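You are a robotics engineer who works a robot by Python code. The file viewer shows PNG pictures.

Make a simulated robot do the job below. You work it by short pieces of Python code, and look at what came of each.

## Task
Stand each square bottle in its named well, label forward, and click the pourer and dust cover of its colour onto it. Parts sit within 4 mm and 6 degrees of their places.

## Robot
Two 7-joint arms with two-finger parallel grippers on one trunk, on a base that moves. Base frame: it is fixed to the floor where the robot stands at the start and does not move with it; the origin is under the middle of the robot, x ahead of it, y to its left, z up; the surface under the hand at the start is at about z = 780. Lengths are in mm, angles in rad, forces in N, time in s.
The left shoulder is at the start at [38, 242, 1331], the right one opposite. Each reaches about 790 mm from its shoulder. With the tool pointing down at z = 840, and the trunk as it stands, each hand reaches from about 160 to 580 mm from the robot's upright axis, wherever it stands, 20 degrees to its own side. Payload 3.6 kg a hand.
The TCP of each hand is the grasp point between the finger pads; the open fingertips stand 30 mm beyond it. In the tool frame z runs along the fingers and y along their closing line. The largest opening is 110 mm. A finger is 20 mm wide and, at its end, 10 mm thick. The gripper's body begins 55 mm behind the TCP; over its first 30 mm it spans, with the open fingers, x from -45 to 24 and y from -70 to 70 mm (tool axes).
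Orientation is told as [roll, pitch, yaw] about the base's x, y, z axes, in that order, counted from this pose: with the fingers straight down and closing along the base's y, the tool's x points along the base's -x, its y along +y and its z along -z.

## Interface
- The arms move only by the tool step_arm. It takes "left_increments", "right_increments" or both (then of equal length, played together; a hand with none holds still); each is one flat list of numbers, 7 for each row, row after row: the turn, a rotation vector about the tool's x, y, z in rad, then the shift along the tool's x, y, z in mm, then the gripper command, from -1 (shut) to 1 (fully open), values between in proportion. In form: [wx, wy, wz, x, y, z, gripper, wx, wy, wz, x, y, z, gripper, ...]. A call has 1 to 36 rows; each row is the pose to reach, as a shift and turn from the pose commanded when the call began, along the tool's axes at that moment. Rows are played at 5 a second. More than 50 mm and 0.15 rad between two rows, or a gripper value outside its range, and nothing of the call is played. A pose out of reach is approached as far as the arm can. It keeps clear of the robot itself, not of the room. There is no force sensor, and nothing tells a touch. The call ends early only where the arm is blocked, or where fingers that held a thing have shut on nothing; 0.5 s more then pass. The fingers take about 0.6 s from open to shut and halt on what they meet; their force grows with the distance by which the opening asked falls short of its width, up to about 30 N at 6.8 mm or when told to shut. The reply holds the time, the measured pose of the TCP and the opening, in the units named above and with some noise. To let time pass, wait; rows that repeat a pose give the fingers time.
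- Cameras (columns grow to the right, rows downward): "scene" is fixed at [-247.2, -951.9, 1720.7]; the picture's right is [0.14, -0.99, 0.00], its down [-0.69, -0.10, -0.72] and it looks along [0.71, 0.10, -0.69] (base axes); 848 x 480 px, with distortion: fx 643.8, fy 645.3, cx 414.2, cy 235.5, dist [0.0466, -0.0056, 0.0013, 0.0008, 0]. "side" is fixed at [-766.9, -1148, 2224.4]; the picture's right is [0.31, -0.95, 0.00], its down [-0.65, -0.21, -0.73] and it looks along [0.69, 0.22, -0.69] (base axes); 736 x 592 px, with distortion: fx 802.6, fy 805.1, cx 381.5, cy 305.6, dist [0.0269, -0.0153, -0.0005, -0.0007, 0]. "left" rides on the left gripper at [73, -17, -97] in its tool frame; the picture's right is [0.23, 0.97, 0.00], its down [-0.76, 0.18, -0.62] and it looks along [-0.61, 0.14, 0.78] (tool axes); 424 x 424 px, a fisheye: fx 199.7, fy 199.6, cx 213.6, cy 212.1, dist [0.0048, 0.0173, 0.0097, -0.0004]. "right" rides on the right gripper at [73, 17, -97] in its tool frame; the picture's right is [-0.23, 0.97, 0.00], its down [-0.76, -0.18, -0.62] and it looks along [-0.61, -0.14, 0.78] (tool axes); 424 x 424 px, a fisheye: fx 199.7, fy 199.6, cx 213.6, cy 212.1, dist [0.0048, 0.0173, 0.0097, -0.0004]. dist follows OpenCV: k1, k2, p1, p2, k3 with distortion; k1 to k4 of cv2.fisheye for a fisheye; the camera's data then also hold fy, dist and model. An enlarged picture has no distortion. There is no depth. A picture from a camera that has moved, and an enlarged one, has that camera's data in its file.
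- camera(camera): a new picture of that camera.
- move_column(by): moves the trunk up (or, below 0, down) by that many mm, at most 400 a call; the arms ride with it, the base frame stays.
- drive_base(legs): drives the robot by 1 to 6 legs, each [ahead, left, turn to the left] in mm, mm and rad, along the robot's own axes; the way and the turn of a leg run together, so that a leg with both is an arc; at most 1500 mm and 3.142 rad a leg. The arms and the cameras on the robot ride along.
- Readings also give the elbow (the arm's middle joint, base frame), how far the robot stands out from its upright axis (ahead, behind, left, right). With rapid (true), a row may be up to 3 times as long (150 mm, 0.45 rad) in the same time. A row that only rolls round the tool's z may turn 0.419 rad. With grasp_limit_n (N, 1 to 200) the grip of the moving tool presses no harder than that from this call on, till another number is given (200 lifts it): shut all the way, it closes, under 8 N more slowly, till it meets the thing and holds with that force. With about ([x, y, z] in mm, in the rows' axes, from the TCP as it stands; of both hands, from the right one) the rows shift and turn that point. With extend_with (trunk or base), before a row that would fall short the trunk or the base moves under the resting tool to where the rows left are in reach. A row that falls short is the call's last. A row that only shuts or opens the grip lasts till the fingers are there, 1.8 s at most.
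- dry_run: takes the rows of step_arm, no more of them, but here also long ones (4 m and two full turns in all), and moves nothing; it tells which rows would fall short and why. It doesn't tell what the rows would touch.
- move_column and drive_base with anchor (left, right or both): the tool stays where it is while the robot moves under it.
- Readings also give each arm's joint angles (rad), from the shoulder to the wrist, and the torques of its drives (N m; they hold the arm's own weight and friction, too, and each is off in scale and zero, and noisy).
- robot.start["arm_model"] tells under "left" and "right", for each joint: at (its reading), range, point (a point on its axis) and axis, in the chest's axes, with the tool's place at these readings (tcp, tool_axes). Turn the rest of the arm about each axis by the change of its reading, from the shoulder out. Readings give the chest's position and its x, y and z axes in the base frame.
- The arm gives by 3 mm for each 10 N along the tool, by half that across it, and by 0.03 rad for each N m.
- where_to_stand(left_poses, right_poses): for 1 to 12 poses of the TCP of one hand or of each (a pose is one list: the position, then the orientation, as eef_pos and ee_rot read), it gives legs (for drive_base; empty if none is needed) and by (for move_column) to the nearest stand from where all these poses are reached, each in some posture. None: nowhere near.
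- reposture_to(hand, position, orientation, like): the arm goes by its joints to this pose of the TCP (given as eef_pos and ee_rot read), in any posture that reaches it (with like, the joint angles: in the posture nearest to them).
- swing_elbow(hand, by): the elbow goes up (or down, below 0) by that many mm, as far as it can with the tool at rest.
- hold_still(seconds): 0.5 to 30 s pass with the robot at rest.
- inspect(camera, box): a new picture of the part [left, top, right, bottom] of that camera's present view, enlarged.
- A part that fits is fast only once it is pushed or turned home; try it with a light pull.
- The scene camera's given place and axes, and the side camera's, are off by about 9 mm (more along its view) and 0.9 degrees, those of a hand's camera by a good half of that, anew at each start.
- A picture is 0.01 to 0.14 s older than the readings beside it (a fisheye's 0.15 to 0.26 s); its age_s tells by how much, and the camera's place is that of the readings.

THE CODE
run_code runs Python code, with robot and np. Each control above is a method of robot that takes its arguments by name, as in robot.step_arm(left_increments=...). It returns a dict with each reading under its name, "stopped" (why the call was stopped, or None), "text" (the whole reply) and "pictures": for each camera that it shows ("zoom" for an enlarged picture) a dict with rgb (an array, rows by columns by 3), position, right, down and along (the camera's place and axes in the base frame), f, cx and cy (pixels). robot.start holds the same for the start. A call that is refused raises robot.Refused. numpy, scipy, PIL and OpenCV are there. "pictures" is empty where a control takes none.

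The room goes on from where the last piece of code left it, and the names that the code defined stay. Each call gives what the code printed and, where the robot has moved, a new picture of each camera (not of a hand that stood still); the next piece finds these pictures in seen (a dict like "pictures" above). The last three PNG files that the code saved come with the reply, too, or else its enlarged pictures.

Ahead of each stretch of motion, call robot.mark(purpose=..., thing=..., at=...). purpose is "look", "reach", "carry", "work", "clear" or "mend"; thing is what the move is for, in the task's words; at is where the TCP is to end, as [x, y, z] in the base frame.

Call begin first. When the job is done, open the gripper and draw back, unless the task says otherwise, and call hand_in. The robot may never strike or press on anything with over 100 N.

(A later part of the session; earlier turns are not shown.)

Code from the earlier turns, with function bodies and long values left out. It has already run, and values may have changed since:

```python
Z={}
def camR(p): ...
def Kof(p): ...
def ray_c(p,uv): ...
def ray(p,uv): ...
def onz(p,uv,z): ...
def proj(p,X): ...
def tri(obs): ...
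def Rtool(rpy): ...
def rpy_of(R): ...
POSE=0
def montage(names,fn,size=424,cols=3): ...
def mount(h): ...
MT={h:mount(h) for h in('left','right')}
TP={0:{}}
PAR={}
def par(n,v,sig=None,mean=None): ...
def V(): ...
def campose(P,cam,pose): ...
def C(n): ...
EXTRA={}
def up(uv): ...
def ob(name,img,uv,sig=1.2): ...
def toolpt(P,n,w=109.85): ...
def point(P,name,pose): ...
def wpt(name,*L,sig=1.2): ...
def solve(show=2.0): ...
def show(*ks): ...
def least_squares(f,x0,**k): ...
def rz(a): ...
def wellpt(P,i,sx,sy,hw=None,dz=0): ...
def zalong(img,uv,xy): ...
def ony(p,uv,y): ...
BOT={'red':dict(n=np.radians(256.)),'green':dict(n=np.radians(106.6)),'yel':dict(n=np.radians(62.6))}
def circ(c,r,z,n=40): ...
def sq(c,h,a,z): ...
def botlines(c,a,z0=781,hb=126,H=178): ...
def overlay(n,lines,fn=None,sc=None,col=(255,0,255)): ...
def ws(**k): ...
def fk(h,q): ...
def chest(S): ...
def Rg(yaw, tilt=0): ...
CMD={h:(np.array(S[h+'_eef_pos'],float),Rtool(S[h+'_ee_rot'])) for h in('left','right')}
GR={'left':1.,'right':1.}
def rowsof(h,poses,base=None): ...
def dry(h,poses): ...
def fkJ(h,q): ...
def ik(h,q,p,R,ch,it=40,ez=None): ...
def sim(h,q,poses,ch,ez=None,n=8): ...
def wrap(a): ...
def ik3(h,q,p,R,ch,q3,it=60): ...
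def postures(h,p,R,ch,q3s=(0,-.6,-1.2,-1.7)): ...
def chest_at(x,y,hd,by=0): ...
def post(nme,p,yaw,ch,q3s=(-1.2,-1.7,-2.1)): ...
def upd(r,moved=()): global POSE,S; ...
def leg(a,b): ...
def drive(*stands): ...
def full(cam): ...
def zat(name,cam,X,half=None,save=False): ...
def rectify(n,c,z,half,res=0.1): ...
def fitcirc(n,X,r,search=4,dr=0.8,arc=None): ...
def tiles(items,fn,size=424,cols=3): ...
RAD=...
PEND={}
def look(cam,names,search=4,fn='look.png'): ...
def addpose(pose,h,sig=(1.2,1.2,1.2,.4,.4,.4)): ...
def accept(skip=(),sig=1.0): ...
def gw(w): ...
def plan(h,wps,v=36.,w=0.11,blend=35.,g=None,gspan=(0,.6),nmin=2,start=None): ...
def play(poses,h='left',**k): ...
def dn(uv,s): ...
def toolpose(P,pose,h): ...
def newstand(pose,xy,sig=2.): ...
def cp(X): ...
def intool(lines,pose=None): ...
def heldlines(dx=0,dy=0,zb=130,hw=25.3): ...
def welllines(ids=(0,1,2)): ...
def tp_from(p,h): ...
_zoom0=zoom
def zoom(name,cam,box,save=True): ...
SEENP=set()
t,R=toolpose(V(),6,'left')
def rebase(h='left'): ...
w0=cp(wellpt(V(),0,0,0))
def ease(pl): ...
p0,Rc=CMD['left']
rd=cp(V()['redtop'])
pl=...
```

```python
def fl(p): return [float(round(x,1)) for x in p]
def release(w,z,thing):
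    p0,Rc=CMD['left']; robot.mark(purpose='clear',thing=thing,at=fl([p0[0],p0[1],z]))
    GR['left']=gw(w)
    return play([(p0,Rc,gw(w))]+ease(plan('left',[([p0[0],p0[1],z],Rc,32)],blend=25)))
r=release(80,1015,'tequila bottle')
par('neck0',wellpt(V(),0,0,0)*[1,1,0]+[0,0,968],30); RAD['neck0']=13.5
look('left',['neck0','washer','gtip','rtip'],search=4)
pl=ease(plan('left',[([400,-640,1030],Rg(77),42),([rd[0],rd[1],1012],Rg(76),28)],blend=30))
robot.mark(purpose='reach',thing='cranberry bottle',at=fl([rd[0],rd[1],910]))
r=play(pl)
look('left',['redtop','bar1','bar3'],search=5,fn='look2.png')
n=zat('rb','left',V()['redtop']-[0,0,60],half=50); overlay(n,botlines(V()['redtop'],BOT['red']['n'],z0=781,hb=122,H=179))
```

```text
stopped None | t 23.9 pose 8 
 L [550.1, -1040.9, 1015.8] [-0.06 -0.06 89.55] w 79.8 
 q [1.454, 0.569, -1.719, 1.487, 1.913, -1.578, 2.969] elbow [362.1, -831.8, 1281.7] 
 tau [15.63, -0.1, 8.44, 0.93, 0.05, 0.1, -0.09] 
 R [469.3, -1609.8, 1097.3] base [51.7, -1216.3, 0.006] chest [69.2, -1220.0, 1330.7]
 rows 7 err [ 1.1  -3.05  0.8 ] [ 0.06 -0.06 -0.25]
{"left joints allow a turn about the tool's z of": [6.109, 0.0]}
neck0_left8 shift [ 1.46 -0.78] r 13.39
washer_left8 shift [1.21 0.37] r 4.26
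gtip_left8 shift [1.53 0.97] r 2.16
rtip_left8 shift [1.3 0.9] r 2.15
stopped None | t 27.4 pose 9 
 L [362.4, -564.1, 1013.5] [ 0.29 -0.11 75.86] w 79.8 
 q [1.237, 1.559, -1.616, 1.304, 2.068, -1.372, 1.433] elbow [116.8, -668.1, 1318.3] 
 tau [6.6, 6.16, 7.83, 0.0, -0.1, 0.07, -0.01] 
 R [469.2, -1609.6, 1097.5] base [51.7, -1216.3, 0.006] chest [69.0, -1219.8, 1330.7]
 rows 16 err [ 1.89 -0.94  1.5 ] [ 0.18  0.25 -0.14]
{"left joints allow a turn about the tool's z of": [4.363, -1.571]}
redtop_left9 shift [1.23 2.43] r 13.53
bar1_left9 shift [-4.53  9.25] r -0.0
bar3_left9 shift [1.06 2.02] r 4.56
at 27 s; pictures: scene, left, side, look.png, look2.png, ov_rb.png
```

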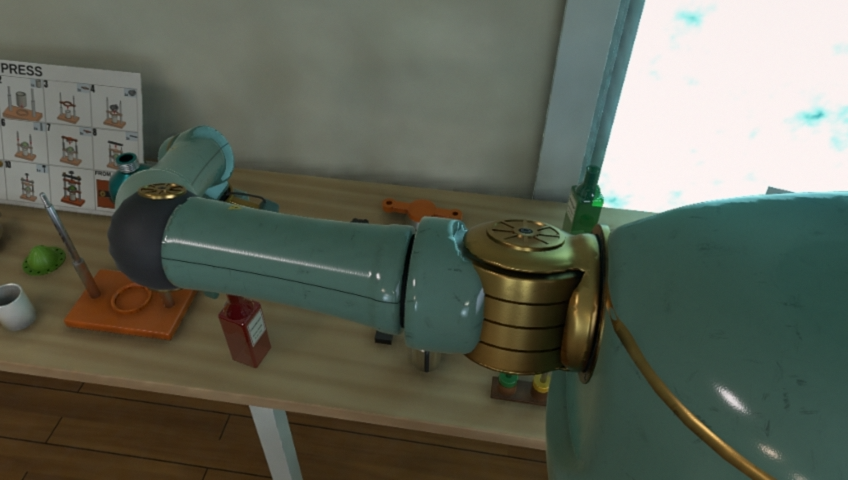

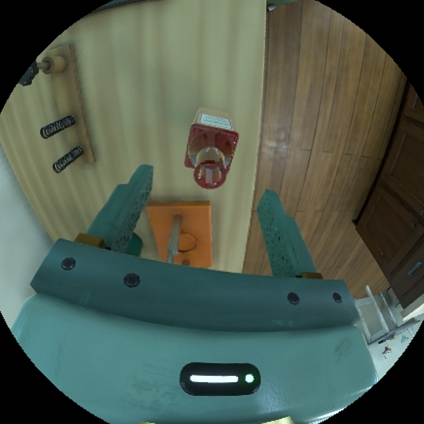

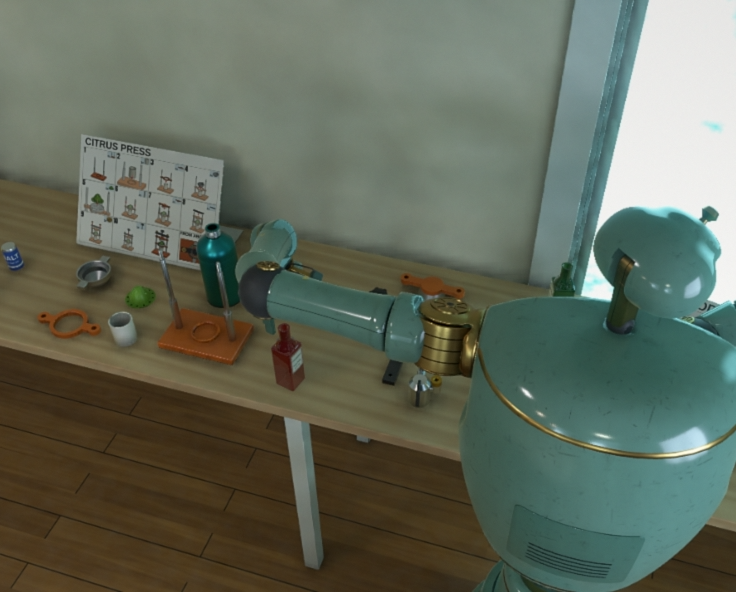

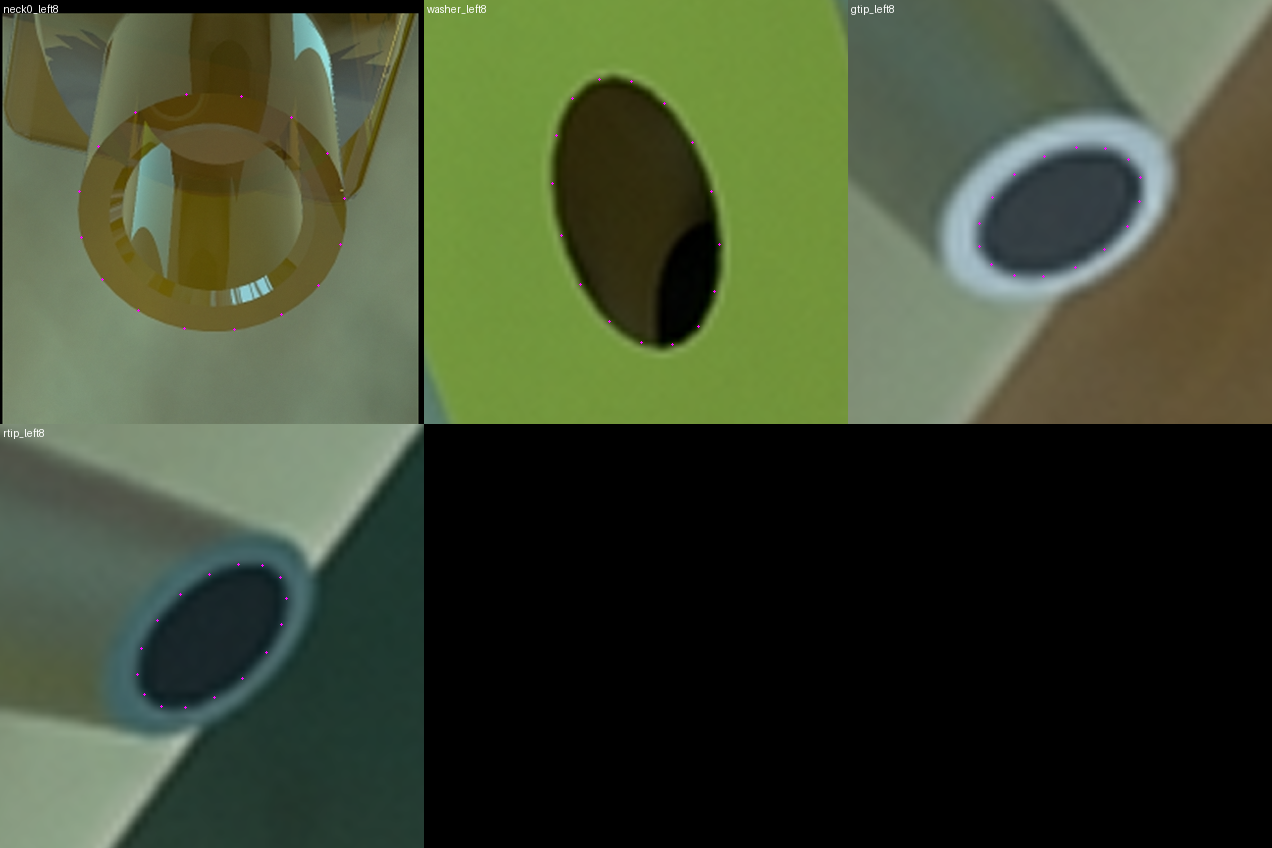

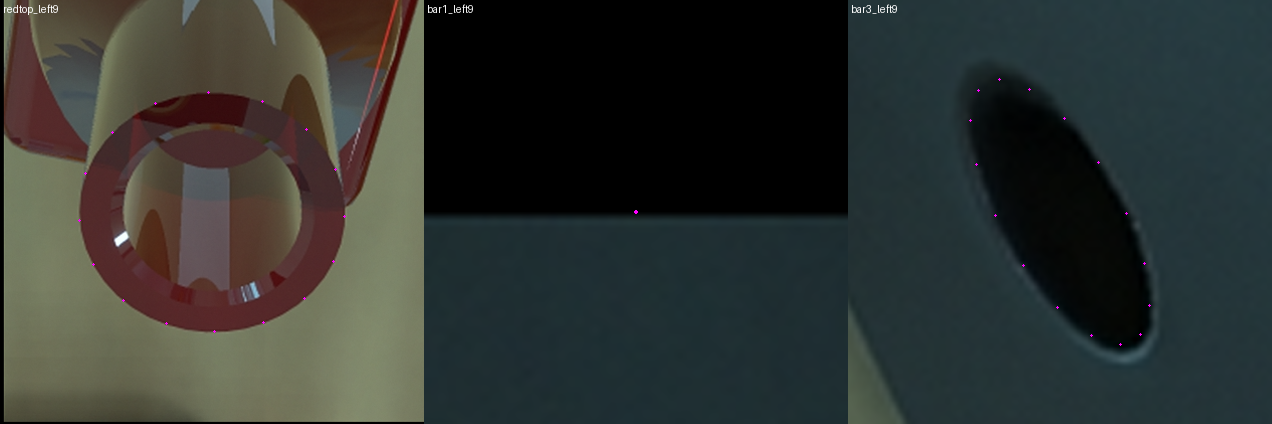

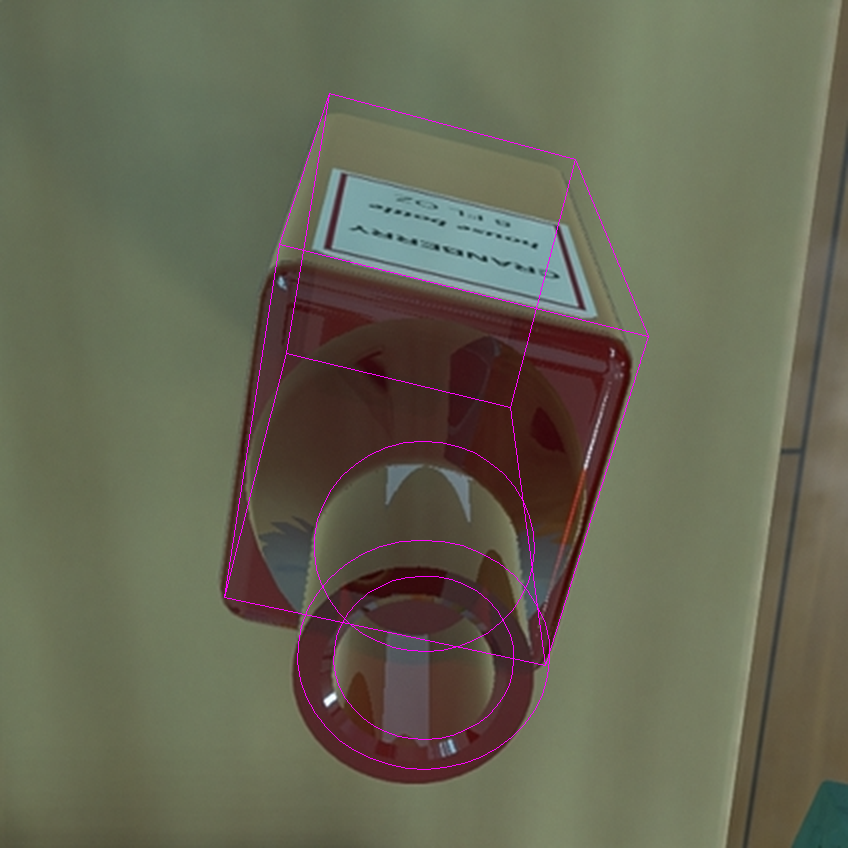

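```python
accept(skip=('bar1',),sig=0.8)
print(TP[8]['left'][0],TP[9]['left'][0],rpy_of(TP[9]['left'][1])*1000)
r=robot.hold_still(seconds=0.5); upd(r)
look('left',['redtop','bar3'],search=5); print(TP[POSE]['left'][0],rpy_of(TP[POSE]['left'][1])*1000,CMD['left'][0])
```

```text
[  550.91 -1039.09  1013.48] [ 363.18 -562.5  1013.55] [   5.84   -1.98 1322.93]
stopped None | t 27.9 pose 10 
 L [362.7, -564.4, 1013.6] [ 0.4  -0.17 76.03] w 79.8 
 q [1.237, 1.559, -1.616, 1.306, 2.066, -1.374, 1.435] elbow [116.8, -668.1, 1318.3] 
 tau [6.25, 6.23, 7.67, -0.22, -0.02, 0.16, -0.04] 
 R [469.2, -1609.6, 1097.4] base [51.7, -1216.3, 0.006] chest [69.0, -1219.7, 1330.7]
redtop_left10 shift [1.37 1.13] r 13.48
bar3_left10 shift [0.96 0.58] r 4.55
[ 363.39 -562.83 1013.6 ] [   6.1    -2.64 1322.63] [ 360.51 -563.16 1012.  ]
at 28 s; pictures: scene, side, look.png
```

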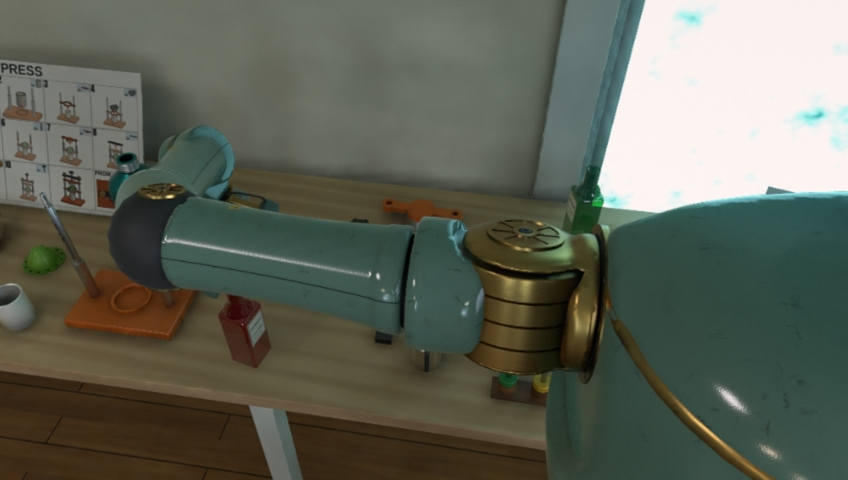

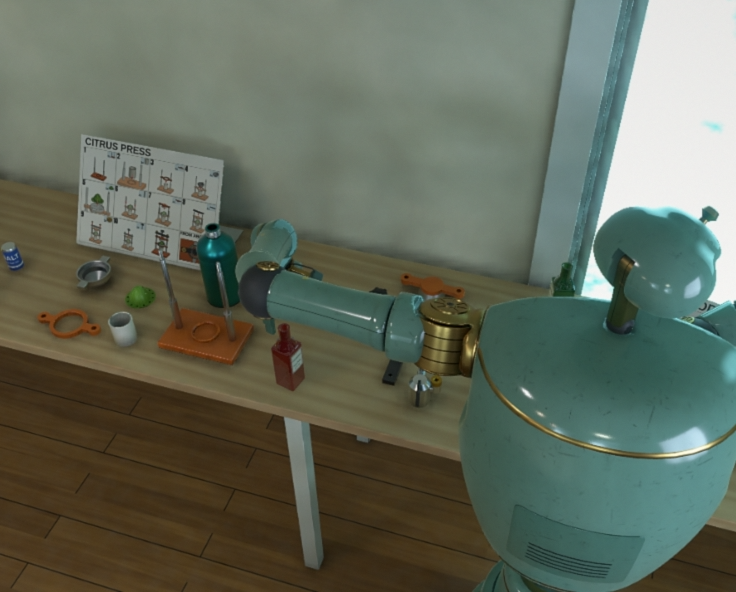

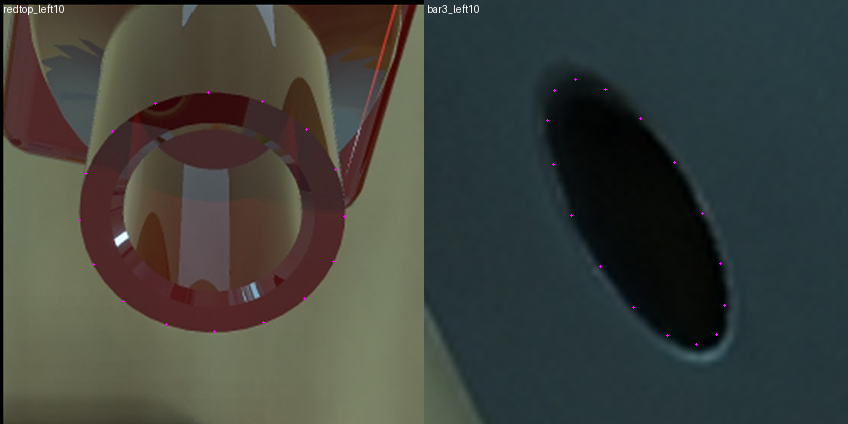

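```python
accept(sig=0.8)
for k in('tp8left','tp9left'): PAR[k]['s']=np.array([2,2,2,1.5,1.5,1.5])
par('toff',[0,0,0],1.0)
_tp0=toolpose
def toolpose(P,pose,h):
    t,R=_tp0(P,pose,h); o=P['toff']; return t+R@(o if h=='left' else o*[1,-1,1]),R
EXTRA['neckz']=lambda P:np.array([P[k][2]-(P['rack'][5]-40+179) for k in P if k.startswith('neck')])/1.0
solve(); show('toff','st1','st5','rack','redtop','neck0','c_left','tp10left')
a,b=onz(C('rb'),up((345,114)),781),onz(C('rb'),up((552,165)),781); print(np.degrees(np.arctan2(*(b-a)[1::-1]))-90)
a,b=onz(C('rb'),up((312,248)),893),onz(C('rb'),up((596,318)),893); print(np.degrees(np.arctan2(*(b-a)[1::-1]))-90)
def rebase(h='left'):
    t,R=toolpose(V(),POSE,h); CMD[h]=(t,R)
rebase(); print(CMD['left'][0],np.degrees(rpy_of(CMD['left'][1])))
rd=V()['redtop']; YAW=76.
tgt=np.array([rd[0],rd[1],rd[2]-48.5])
pl=plan('left',[([tgt[0],tgt[1],960],Rg(YAW),30),(tgt,Rg(YAW),20)])
pl.append((tgt,Rg(YAW),-1))
```

```text
rms 0.3023622519706669 n 198
toff [ 1.52  0.36 -0.11] +- [0.53 0.39 0.98]
st1 [-0.48  0.04  1.19] +- [0.68 0.95 1.24]
st5 [-0.45  0.04  0.46] +- [1.25 1.03 1.32]
rack [  547.87 -1133.31    -4.29    95.16    39.11   828.04] +- [1.16 1.07 1.63 0.15 0.07 1.32]
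redtop [ 360.5 -562.7  959.3] +- [0.78 0.68 1.29]
neck0 [  548.33 -1039.47   967.04] +- [1.19 1.19 1.65]
c_left [ 4.36  3.15 -3.25  3.32 -2.89  4.81] +- [1.07 0.93 0.88 0.13 0.36 0.75]
tp10left [ 0.05  0.05  0.07 -0.07 -0.03 -0.04] +- [1.15 1.15 1.13 0.36 0.36 0.37]
76.94809247369764
76.24246065449273
[ 361.85 -564.06 1013.66] [ 0.35 -0.15 75.81]
at 28 s; pictures: none, as the robot has not moved
```

```python
robot.mark(purpose='reach',thing='cranberry bottle',at=fl(tgt))
r=play(pl)
zoom('h11','left',[150,100,280,230],save=False); overlay('h11',intool(heldlines()))
```

```text
stopped None | t 30.6 pose 11 
 L [362.3, -563.7, 910.3] [-0.23  0.29 75.92] w 51.6 
 q [1.105, 1.358, -1.817, 1.054, 2.178, -1.023, 1.178] elbow [163.0, -678.2, 1279.3] 
 tau [7.91, 8.5, 6.22, -1.44, -0.1, 0.23, -0.03] 
 R [469.3, -1609.5, 1097.5] base [51.7, -1216.3, 0.006] chest [69.5, -1219.6, 1332.3]
 rows 8 err [ 1.8 -1.  -0.5] [-0.33 -0.15 -0.08]
{"left joints allow a turn about the tool's z of": [4.189, -1.92]}
at 31 s; pictures: scene, left, side, ov_h11.png
```

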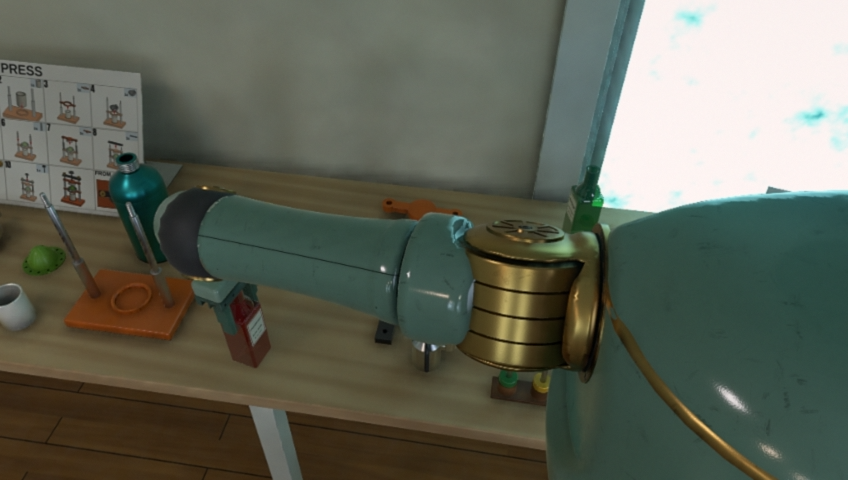

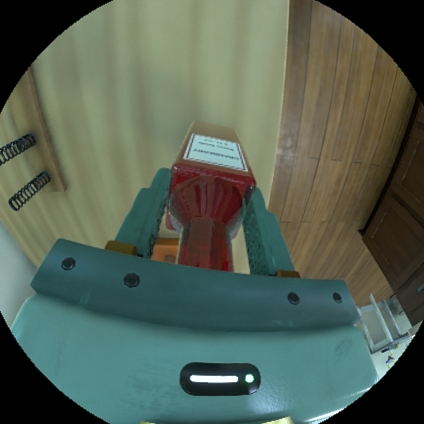

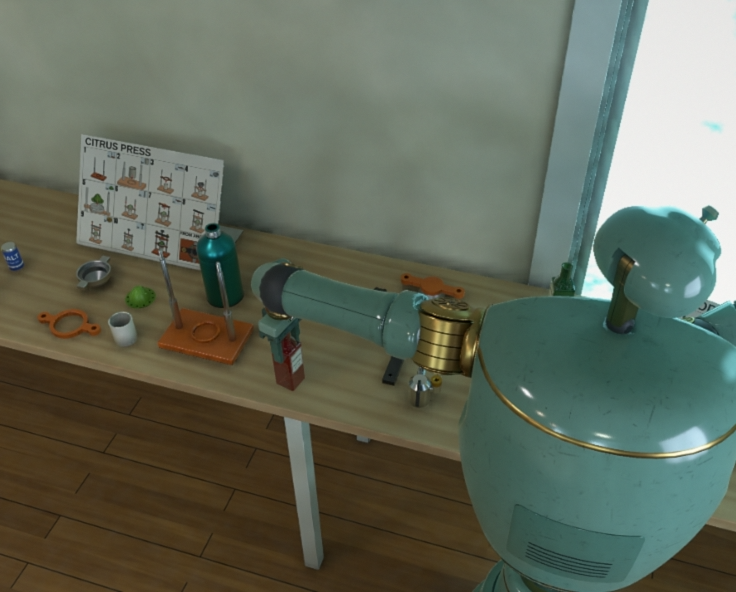

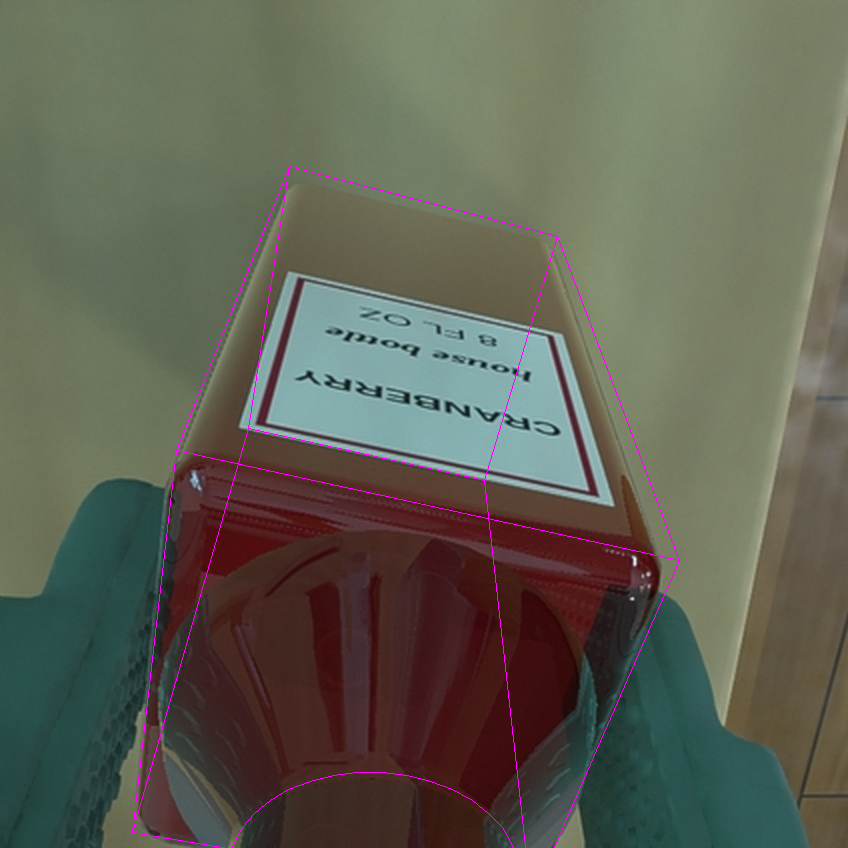

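```python
for k in('st1','st5'): PAR[k]['s']=np.ones(3)*0.3
solve(); show('rack','toff','greentop')
w1=wellpt(V(),1,0,0); p0=CMD['left'][0]
def ease(pl):
    (a,Ra,_),(b,Rb,g)=pl[-2],pl[-1]
    return pl[:-1]+[(b+(a-b)*0.1,Rb,g),(b,Rb,g)]
pl=ease(plan('left',[(p0+[0,0,45],Rg(76),25),([400,-700,1035],Rg(58)),([450,-1040,1040],Rg(8),40),([470,-1128,1020],Rg(0),32),([w1[0]-8,w1[1],980],Rg(-.25),28),([w1[0]-2,w1[1],968],Rg(-.25),9)],blend=30))
robot.mark(purpose='carry',thing='cranberry bottle',at=fl([w1[0],w1[1],917]))
t=dry('left',pl); print(t)
if t.startswith('every'):
    r=play(pl)
    zoom('w12','left',[150,70,280,200],save=False); overlay('w12',welllines()+intool(heldlines()),sc=3)
    look('left',['rtip','rcov','gcov'],search=4)
```

```text
rms 0.30663883226985145 n 198
rack [  548.01 -1133.72    -4.47    95.19    39.13   827.93] +- [0.52 0.54 1.37 0.13 0.07 1.31]
toff [ 1.58  0.62 -0.11] +- [0.48 0.28 0.98]
greentop [  747.17 -1131.51   959.17] +- [0.84 0.64 1.29]
every row is in reach
stopped None | t 35.9 pose 12 
 L [545.9, -1134.8, 969.9] [-0.06 -0.06 -0.11] w 51.6 
 q [1.304, 0.307, -1.634, 1.304, 1.791, -1.6, 1.504] elbow [378.9, -910.2, 1233.6] 
 tau [17.1, -0.87, 8.78, 1.97, -0.02, 0.08, -0.02] 
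 R [469.5, -1609.8, 1097.2] base [51.7, -1216.3, 0.006] chest [69.3, -1220.9, 1330.3]
 rows 25 err [-0.11 -1.08  1.9 ] [-0.06 -0.06  0.14]
{"left joints allow a turn about the tool's z of": [4.538, -1.571]}
Traceback (most recent call last):
  File "code24", line 41, in look
    X=V()[k]; n=zat('%s_%s%d'%(k,cam,POSE),cam,X); Xc,r,uv=fitcirc(n,X,RAD[k],search); PEND[n]=(k,uv); it.append((n,[circ(Xc,r,Xc[2],16)])); print(n,'shift',(Xc-X)[:2],'r',round(r,2))
                ~~~^^^^^^^^^^^^^^^^^^^^^^^^^^^^^^
  File "code24", line 7, in zat
    zoom(name,cam,[max(0,u-half),max(0,v-half),min(W,u+half),min(H,v+half)],save=save); return name
    ~~~~^^^^^^^^^^^^^^^^^^^^^^^^^^^^^^^^^^^^^^^^^^^^^^^^^^^^^^^^^^^^^^^^^^^^^^^^^^^^^^
  File "code37", line 9, in zoom
    r=_zoom0(name,cam,box,save)
  File "code5", line 7, in zoom
    r=robot.inspect(camera=cam,box=[int(round(b)) for b in box]); p=r['pictures']['zoom']; p['cam']=cam; p['pose']=POSE
Refused: -4 is not a number from 0 to 424
at 36 s; pictures: scene, left, side, ov_w12.png
```

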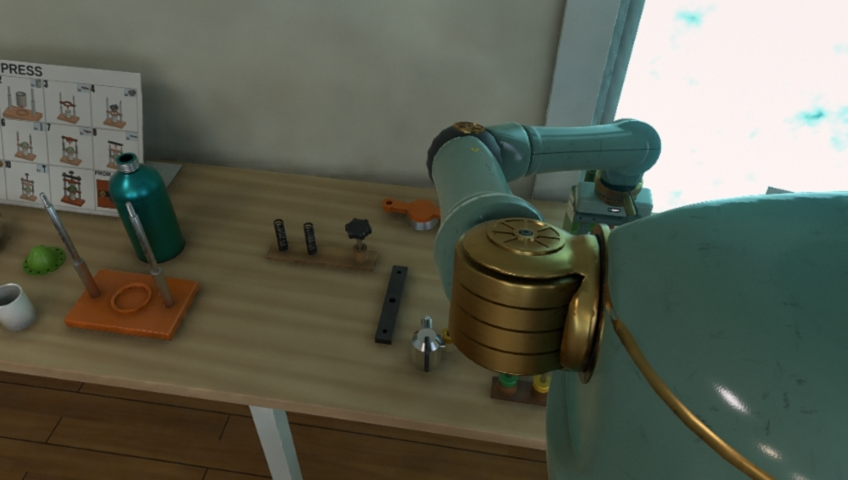

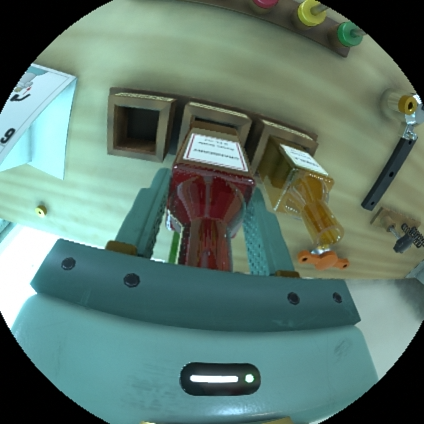

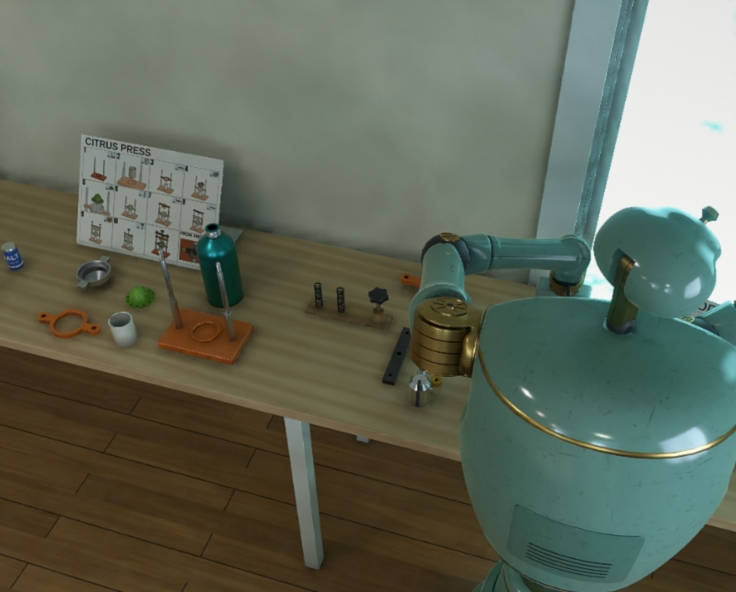

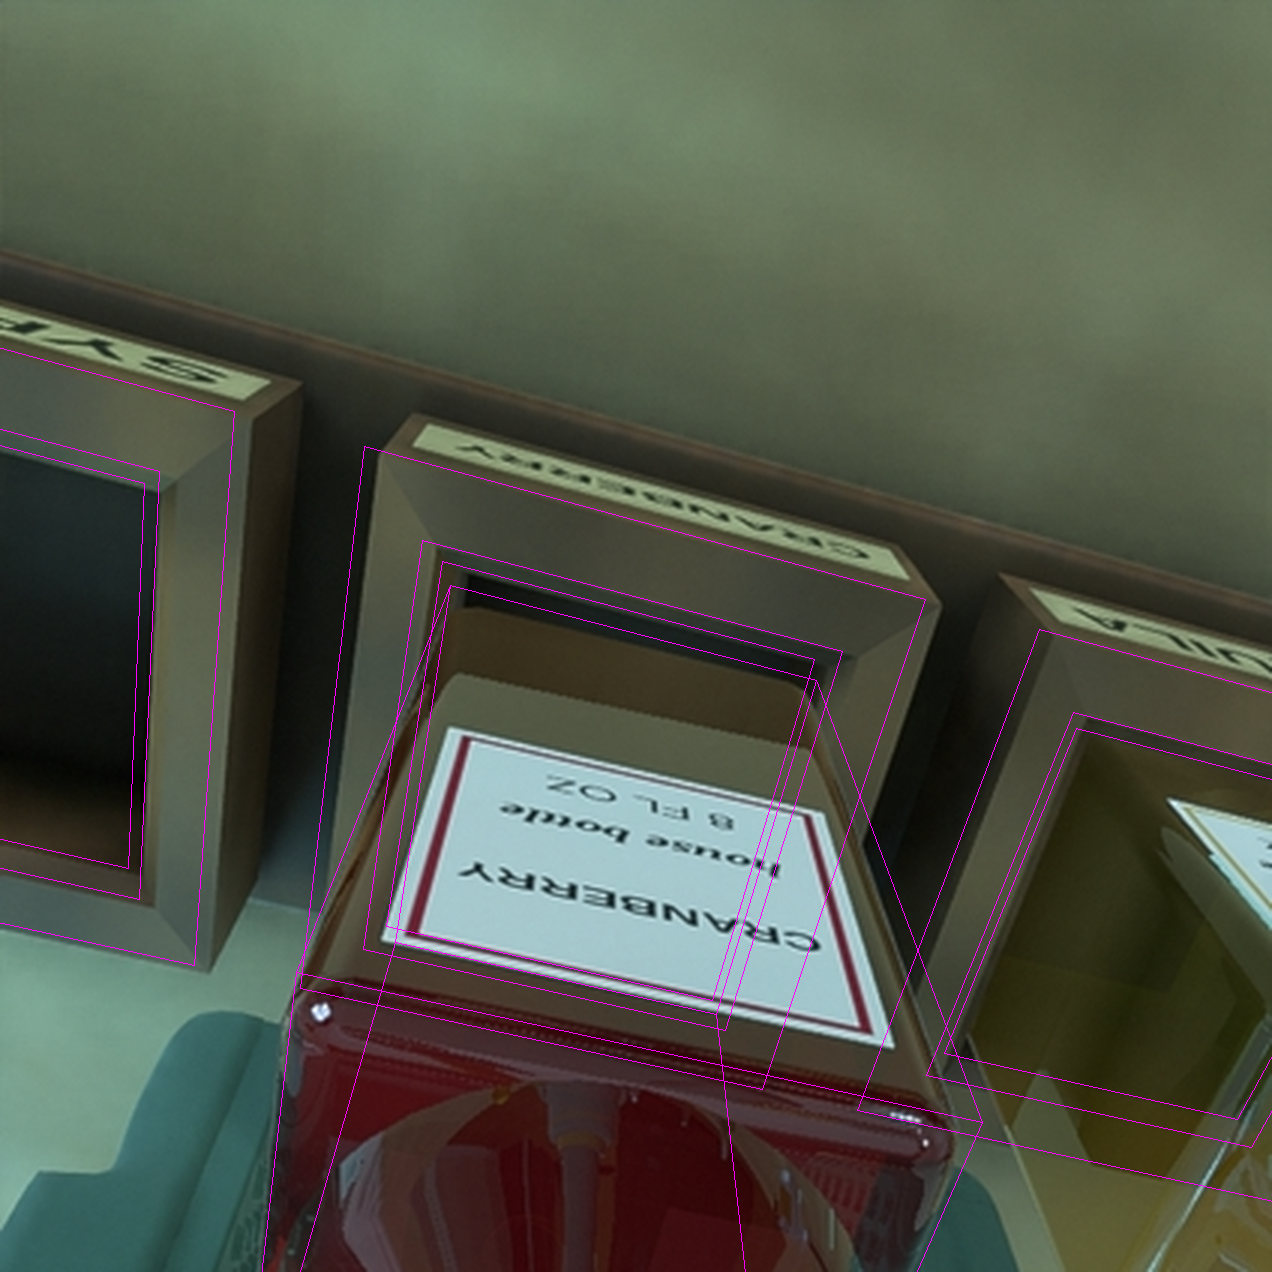

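```python
PEND.clear()
for k,uv in {'W1fr':(381,452),'W1fl':(941,607),'W2fl':(252,417),'W2bl':(208,972),'W0fr':(1055,636)}.items(): ob(k,'w12',dn(uv,3),.8)
look('left',['neck0','gold','bar2','bar3','oh3'],search=5); accept(sig=.7)
PAR['tp12left']['s']=np.array([1.5,1.5,1.5,.8,.8,.8])
solve(); show('rack','toff','c_left','tp12left','neck0')
def tool_on(n,uv,z):
    t,R=toolpose(V(),Z[n]['pose'],'left'); o,dd=ray(C(n),uv); o=R.T@(o-t); dd=R.T@dd; return o+dd*(z-o[2])/dd[2]
print([tool_on('w12',dn(u,3),128.5) for u in [(470,606),(792,685),(447,615),(812,700)]])
t,R=toolpose(V(),POSE,'left'); print(t,np.degrees(rpy_of(R)),wellpt(V(),1,0,0)-(t+R@[0,0,130]))
```

```text
neck0_left12 shift [0.03 2.44] r 13.49
gold_left12 shift [0.32 1.7 ] r 4.83
bar2_left12 shift [0.28 1.45] r 6.17
bar3_left12 shift [0.64 1.78] r 4.49
oh3_left12 shift [0.08 1.51] r 6.56
rms 0.3075137198535269 n 208
rack [  548.23 -1133.22    -4.62    95.14    39.11   828.06] +- [0.49 0.48 1.28 0.13 0.07 1.29]
toff [ 1.31  0.35 -0.11] +- [0.46 0.26 0.98]
c_left [ 4.33  3.67 -3.59  3.26 -2.9   4.89] +- [0.98 0.8  0.77 0.12 0.36 0.75]
tp12left [ 0.42  0.18  0.31 -0.21 -1.46 -0.05] +- [1.12 1.31 0.93 0.46 0.5  0.45]
neck0 [  548.55 -1039.2    966.86] +- [0.56 0.62 1.36]
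[array([ 23.73, -22.26, 128.5 ]), array([ 24.23,  21.97, 128.5 ]), array([ 21.94, -25.03, 128.5 ]), array([ 23.02,  25.21, 128.5 ])]
[  545.46 -1134.93   968.78] [-0.   -0.01 -0.21] [  2.74   1.72 -10.73]
at 36 s; pictures: look.png
```

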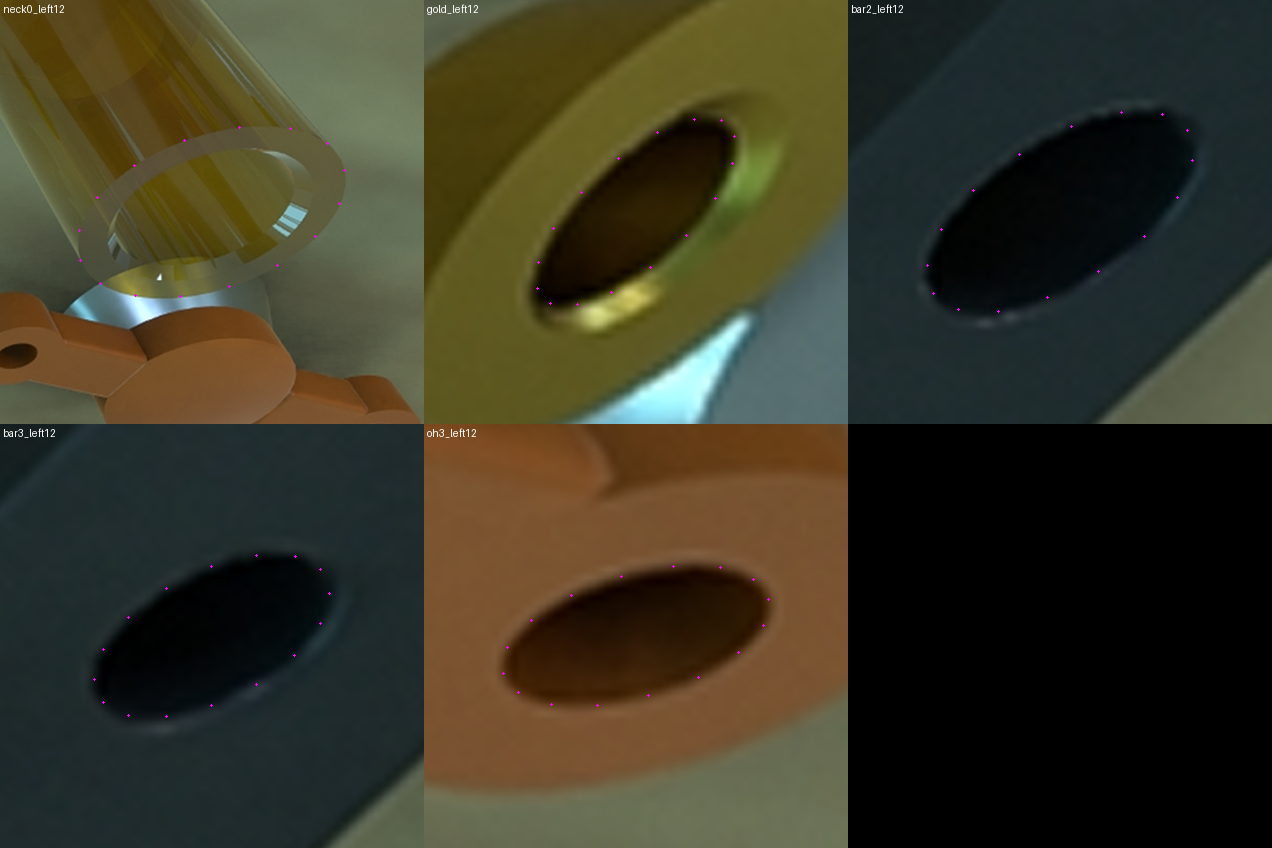

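```python
for k in PAR:
    if k.startswith('tp'): PAR[k]['s']=np.maximum(PAR[k]['s'],[1.2,1.2,1.2,.8,.8,.8])
def addpose(pose,h,sig=(1.3,1.3,1.3,.9,.9,.9)):
    k='tp%s%s'%(pose,h)
    if k not in PAR: par(k,np.zeros(6),sig)
solve(); rebase(); w1=wellpt(V(),1,0,0)+[-1.3,0,0]; print(w1,CMD['left'][0])
pl=plan('left',[([w1[0],w1[1],961],Rg(-.25),6),([w1[0],w1[1],948],Rg(-.25),8),([w1[0],w1[1],917],Rg(-.25),12)],blend=20)
r=play(pl)
zoom('w13','left',[150,70,290,210],save=False); overlay('w13',welllines()+intool(heldlines()),sc=2); print(toolpose(V(),POSE,'left')[0])
```

```text
rms 0.29957119829926293 n 208
[  547.15 -1132.95   828.07] [  545.67 -1134.69   968.81]
stopped None | t 38.2 pose 13 
 L [547.7, -1133.3, 919.3] [-0.11 -0.06 -0.11] w 51.6 
 q [1.208, 0.262, -1.635, 1.171, 1.695, -1.501, 1.401] elbow [372.3, -927.6, 1203.9] 
 tau [14.47, -1.64, 7.2, 2.13, 0.18, 0.17, -0.11] 
 R [469.4, -1609.8, 1097.3] base [51.8, -1216.3, 0.006] chest [69.2, -1220.9, 1330.3]
 rows 7 err [ 0.55 -0.35  2.3 ] [-0.11 -0.06  0.14]
{"left joints allow a turn about the tool's z of": [4.363, -1.571]}
[  547.01 -1132.93   918.71]
at 38 s; pictures: scene, left, side, ov_w13.png
```

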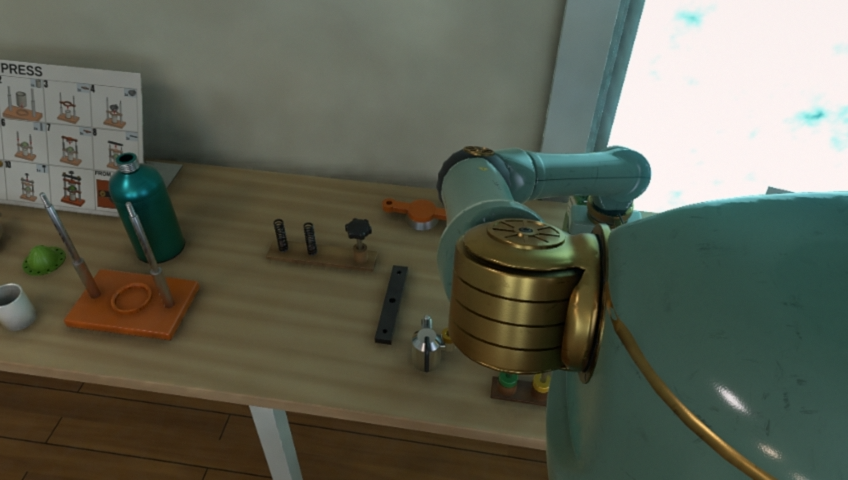

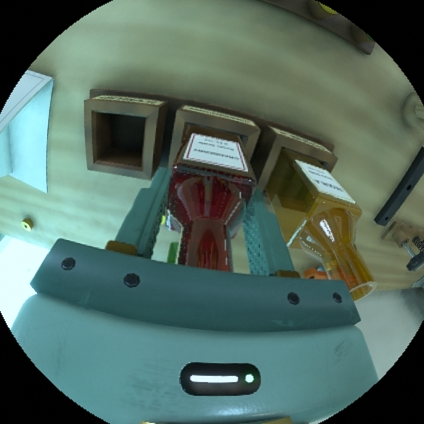

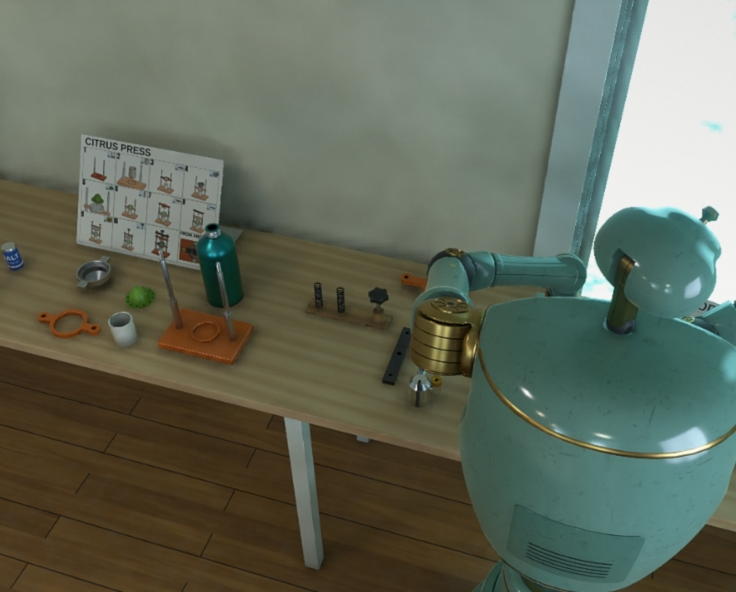

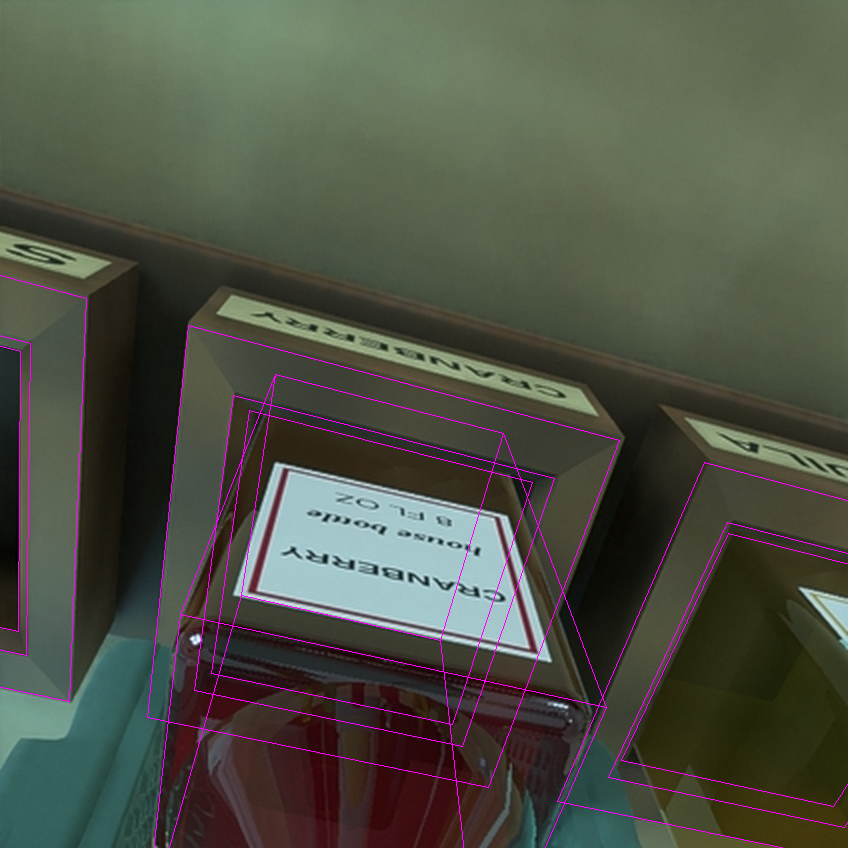

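```python
for k,uv in {'W1fr':(188,323),'W1fl':(624,438),'W2fl':(87,296),'W2bl':(69,702),'W0fr':(709,461)}.items(): ob(k,'w13',up(uv),1.)
addpose(13,'left')
r=release(76,1020,'cranberry bottle')
par('neck1',wellpt(V(),1,0,0)*[1,1,0]+[0,0,967],30); RAD['neck1']=13.5
look('left',['neck1','neck0','gold','bar2','gtip'],search=4)
print([onz(C('green'),u,780).round() for u in [(0,175),(196,194),(500,226),(847,263)]])
print([onz(C('rack_s'),u,780).round() for u in [(0,509),(370,588)]],[zalong('rack_s',(0,545),onz(C('rack_s'),(0,509),780))])
c=chest_at(120,-1255,-21)
for a in [('green',[747,-1131,910],-73.4),('syr',[548,-1228,916],0),('gp',[359,-1008,843],-60),('yc',[359,-1263,835],-60),('cap',[550,-1038,1090],-60),('cap',[550,-1228,1090],-60)]: post(*a,c,(-1.65,))
```

```text
stopped None | t 40.1 pose 14 
 L [546.5, -1131.7, 1019.2] [-0.06 -0.17 -0.46] w 75.6 
 q [1.389, 0.349, -1.607, 1.396, 1.892, -1.7, 1.573] elbow [384.8, -897.8, 1259.9] 
 tau [16.55, 0.29, 8.3, 1.75, 0.05, 0.07, -0.05] 
 R [469.4, -1610.0, 1097.2] base [51.7, -1216.3, 0.006] chest [69.1, -1221.1, 1330.3]
 rows 7 err [-0.65  1.25 -0.8 ] [-0.06 -0.17 -0.21]
{"left joints allow a turn about the tool's z of": [4.712, -1.92]}
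neck1_left14 shift [0.52 1.72] r 13.58
neck0_left14 shift [0.04 2.73] r 13.64
gold_left14 shift [-1.15  3.  ] r 4.97
bar2_left14 shift [-0.58  3.51] r 6.24
gtip_left14 shift [-1.44  3.01] r 1.92
[array([ 854., -938.,  780.]), array([  855., -1037.,   780.]), array([  854., -1187.,   780.]), array([  853., -1354.,   780.])]
[array([ 278., -968.,  780.]), array([  286., -1165.,   780.])] [array([ 278.1 , -969.88,  747.59])]
   green [ 1.23  0.62 -1.65  0.93  1.87 -1.34 -0.2 ] [ 531. -984. 1224.] 
   syr [ 1.11  0.7  -1.65  1.79  1.53 -1.52  1.99] [ 515. -957. 1203.] 
   gp [ 0.44  1.27 -1.65  2.21  0.69 -1.13  1.  ] [ 385. -787. 1219.] 
   yc [ 0.67  0.48 -1.65  1.91  1.11 -1.7   1.39] [ 440. -993. 1092.] 
   cap [ 1.52  1.43 -1.65  2.25  1.98 -1.73  0.68] [ 418. -784. 1320.] 
   cap [ 1.55  0.79 -1.65  2.04  2.02 -1.78  1.13] [ 537. -940. 1310.]
at 40 s; pictures: scene, left, side, look.png
```

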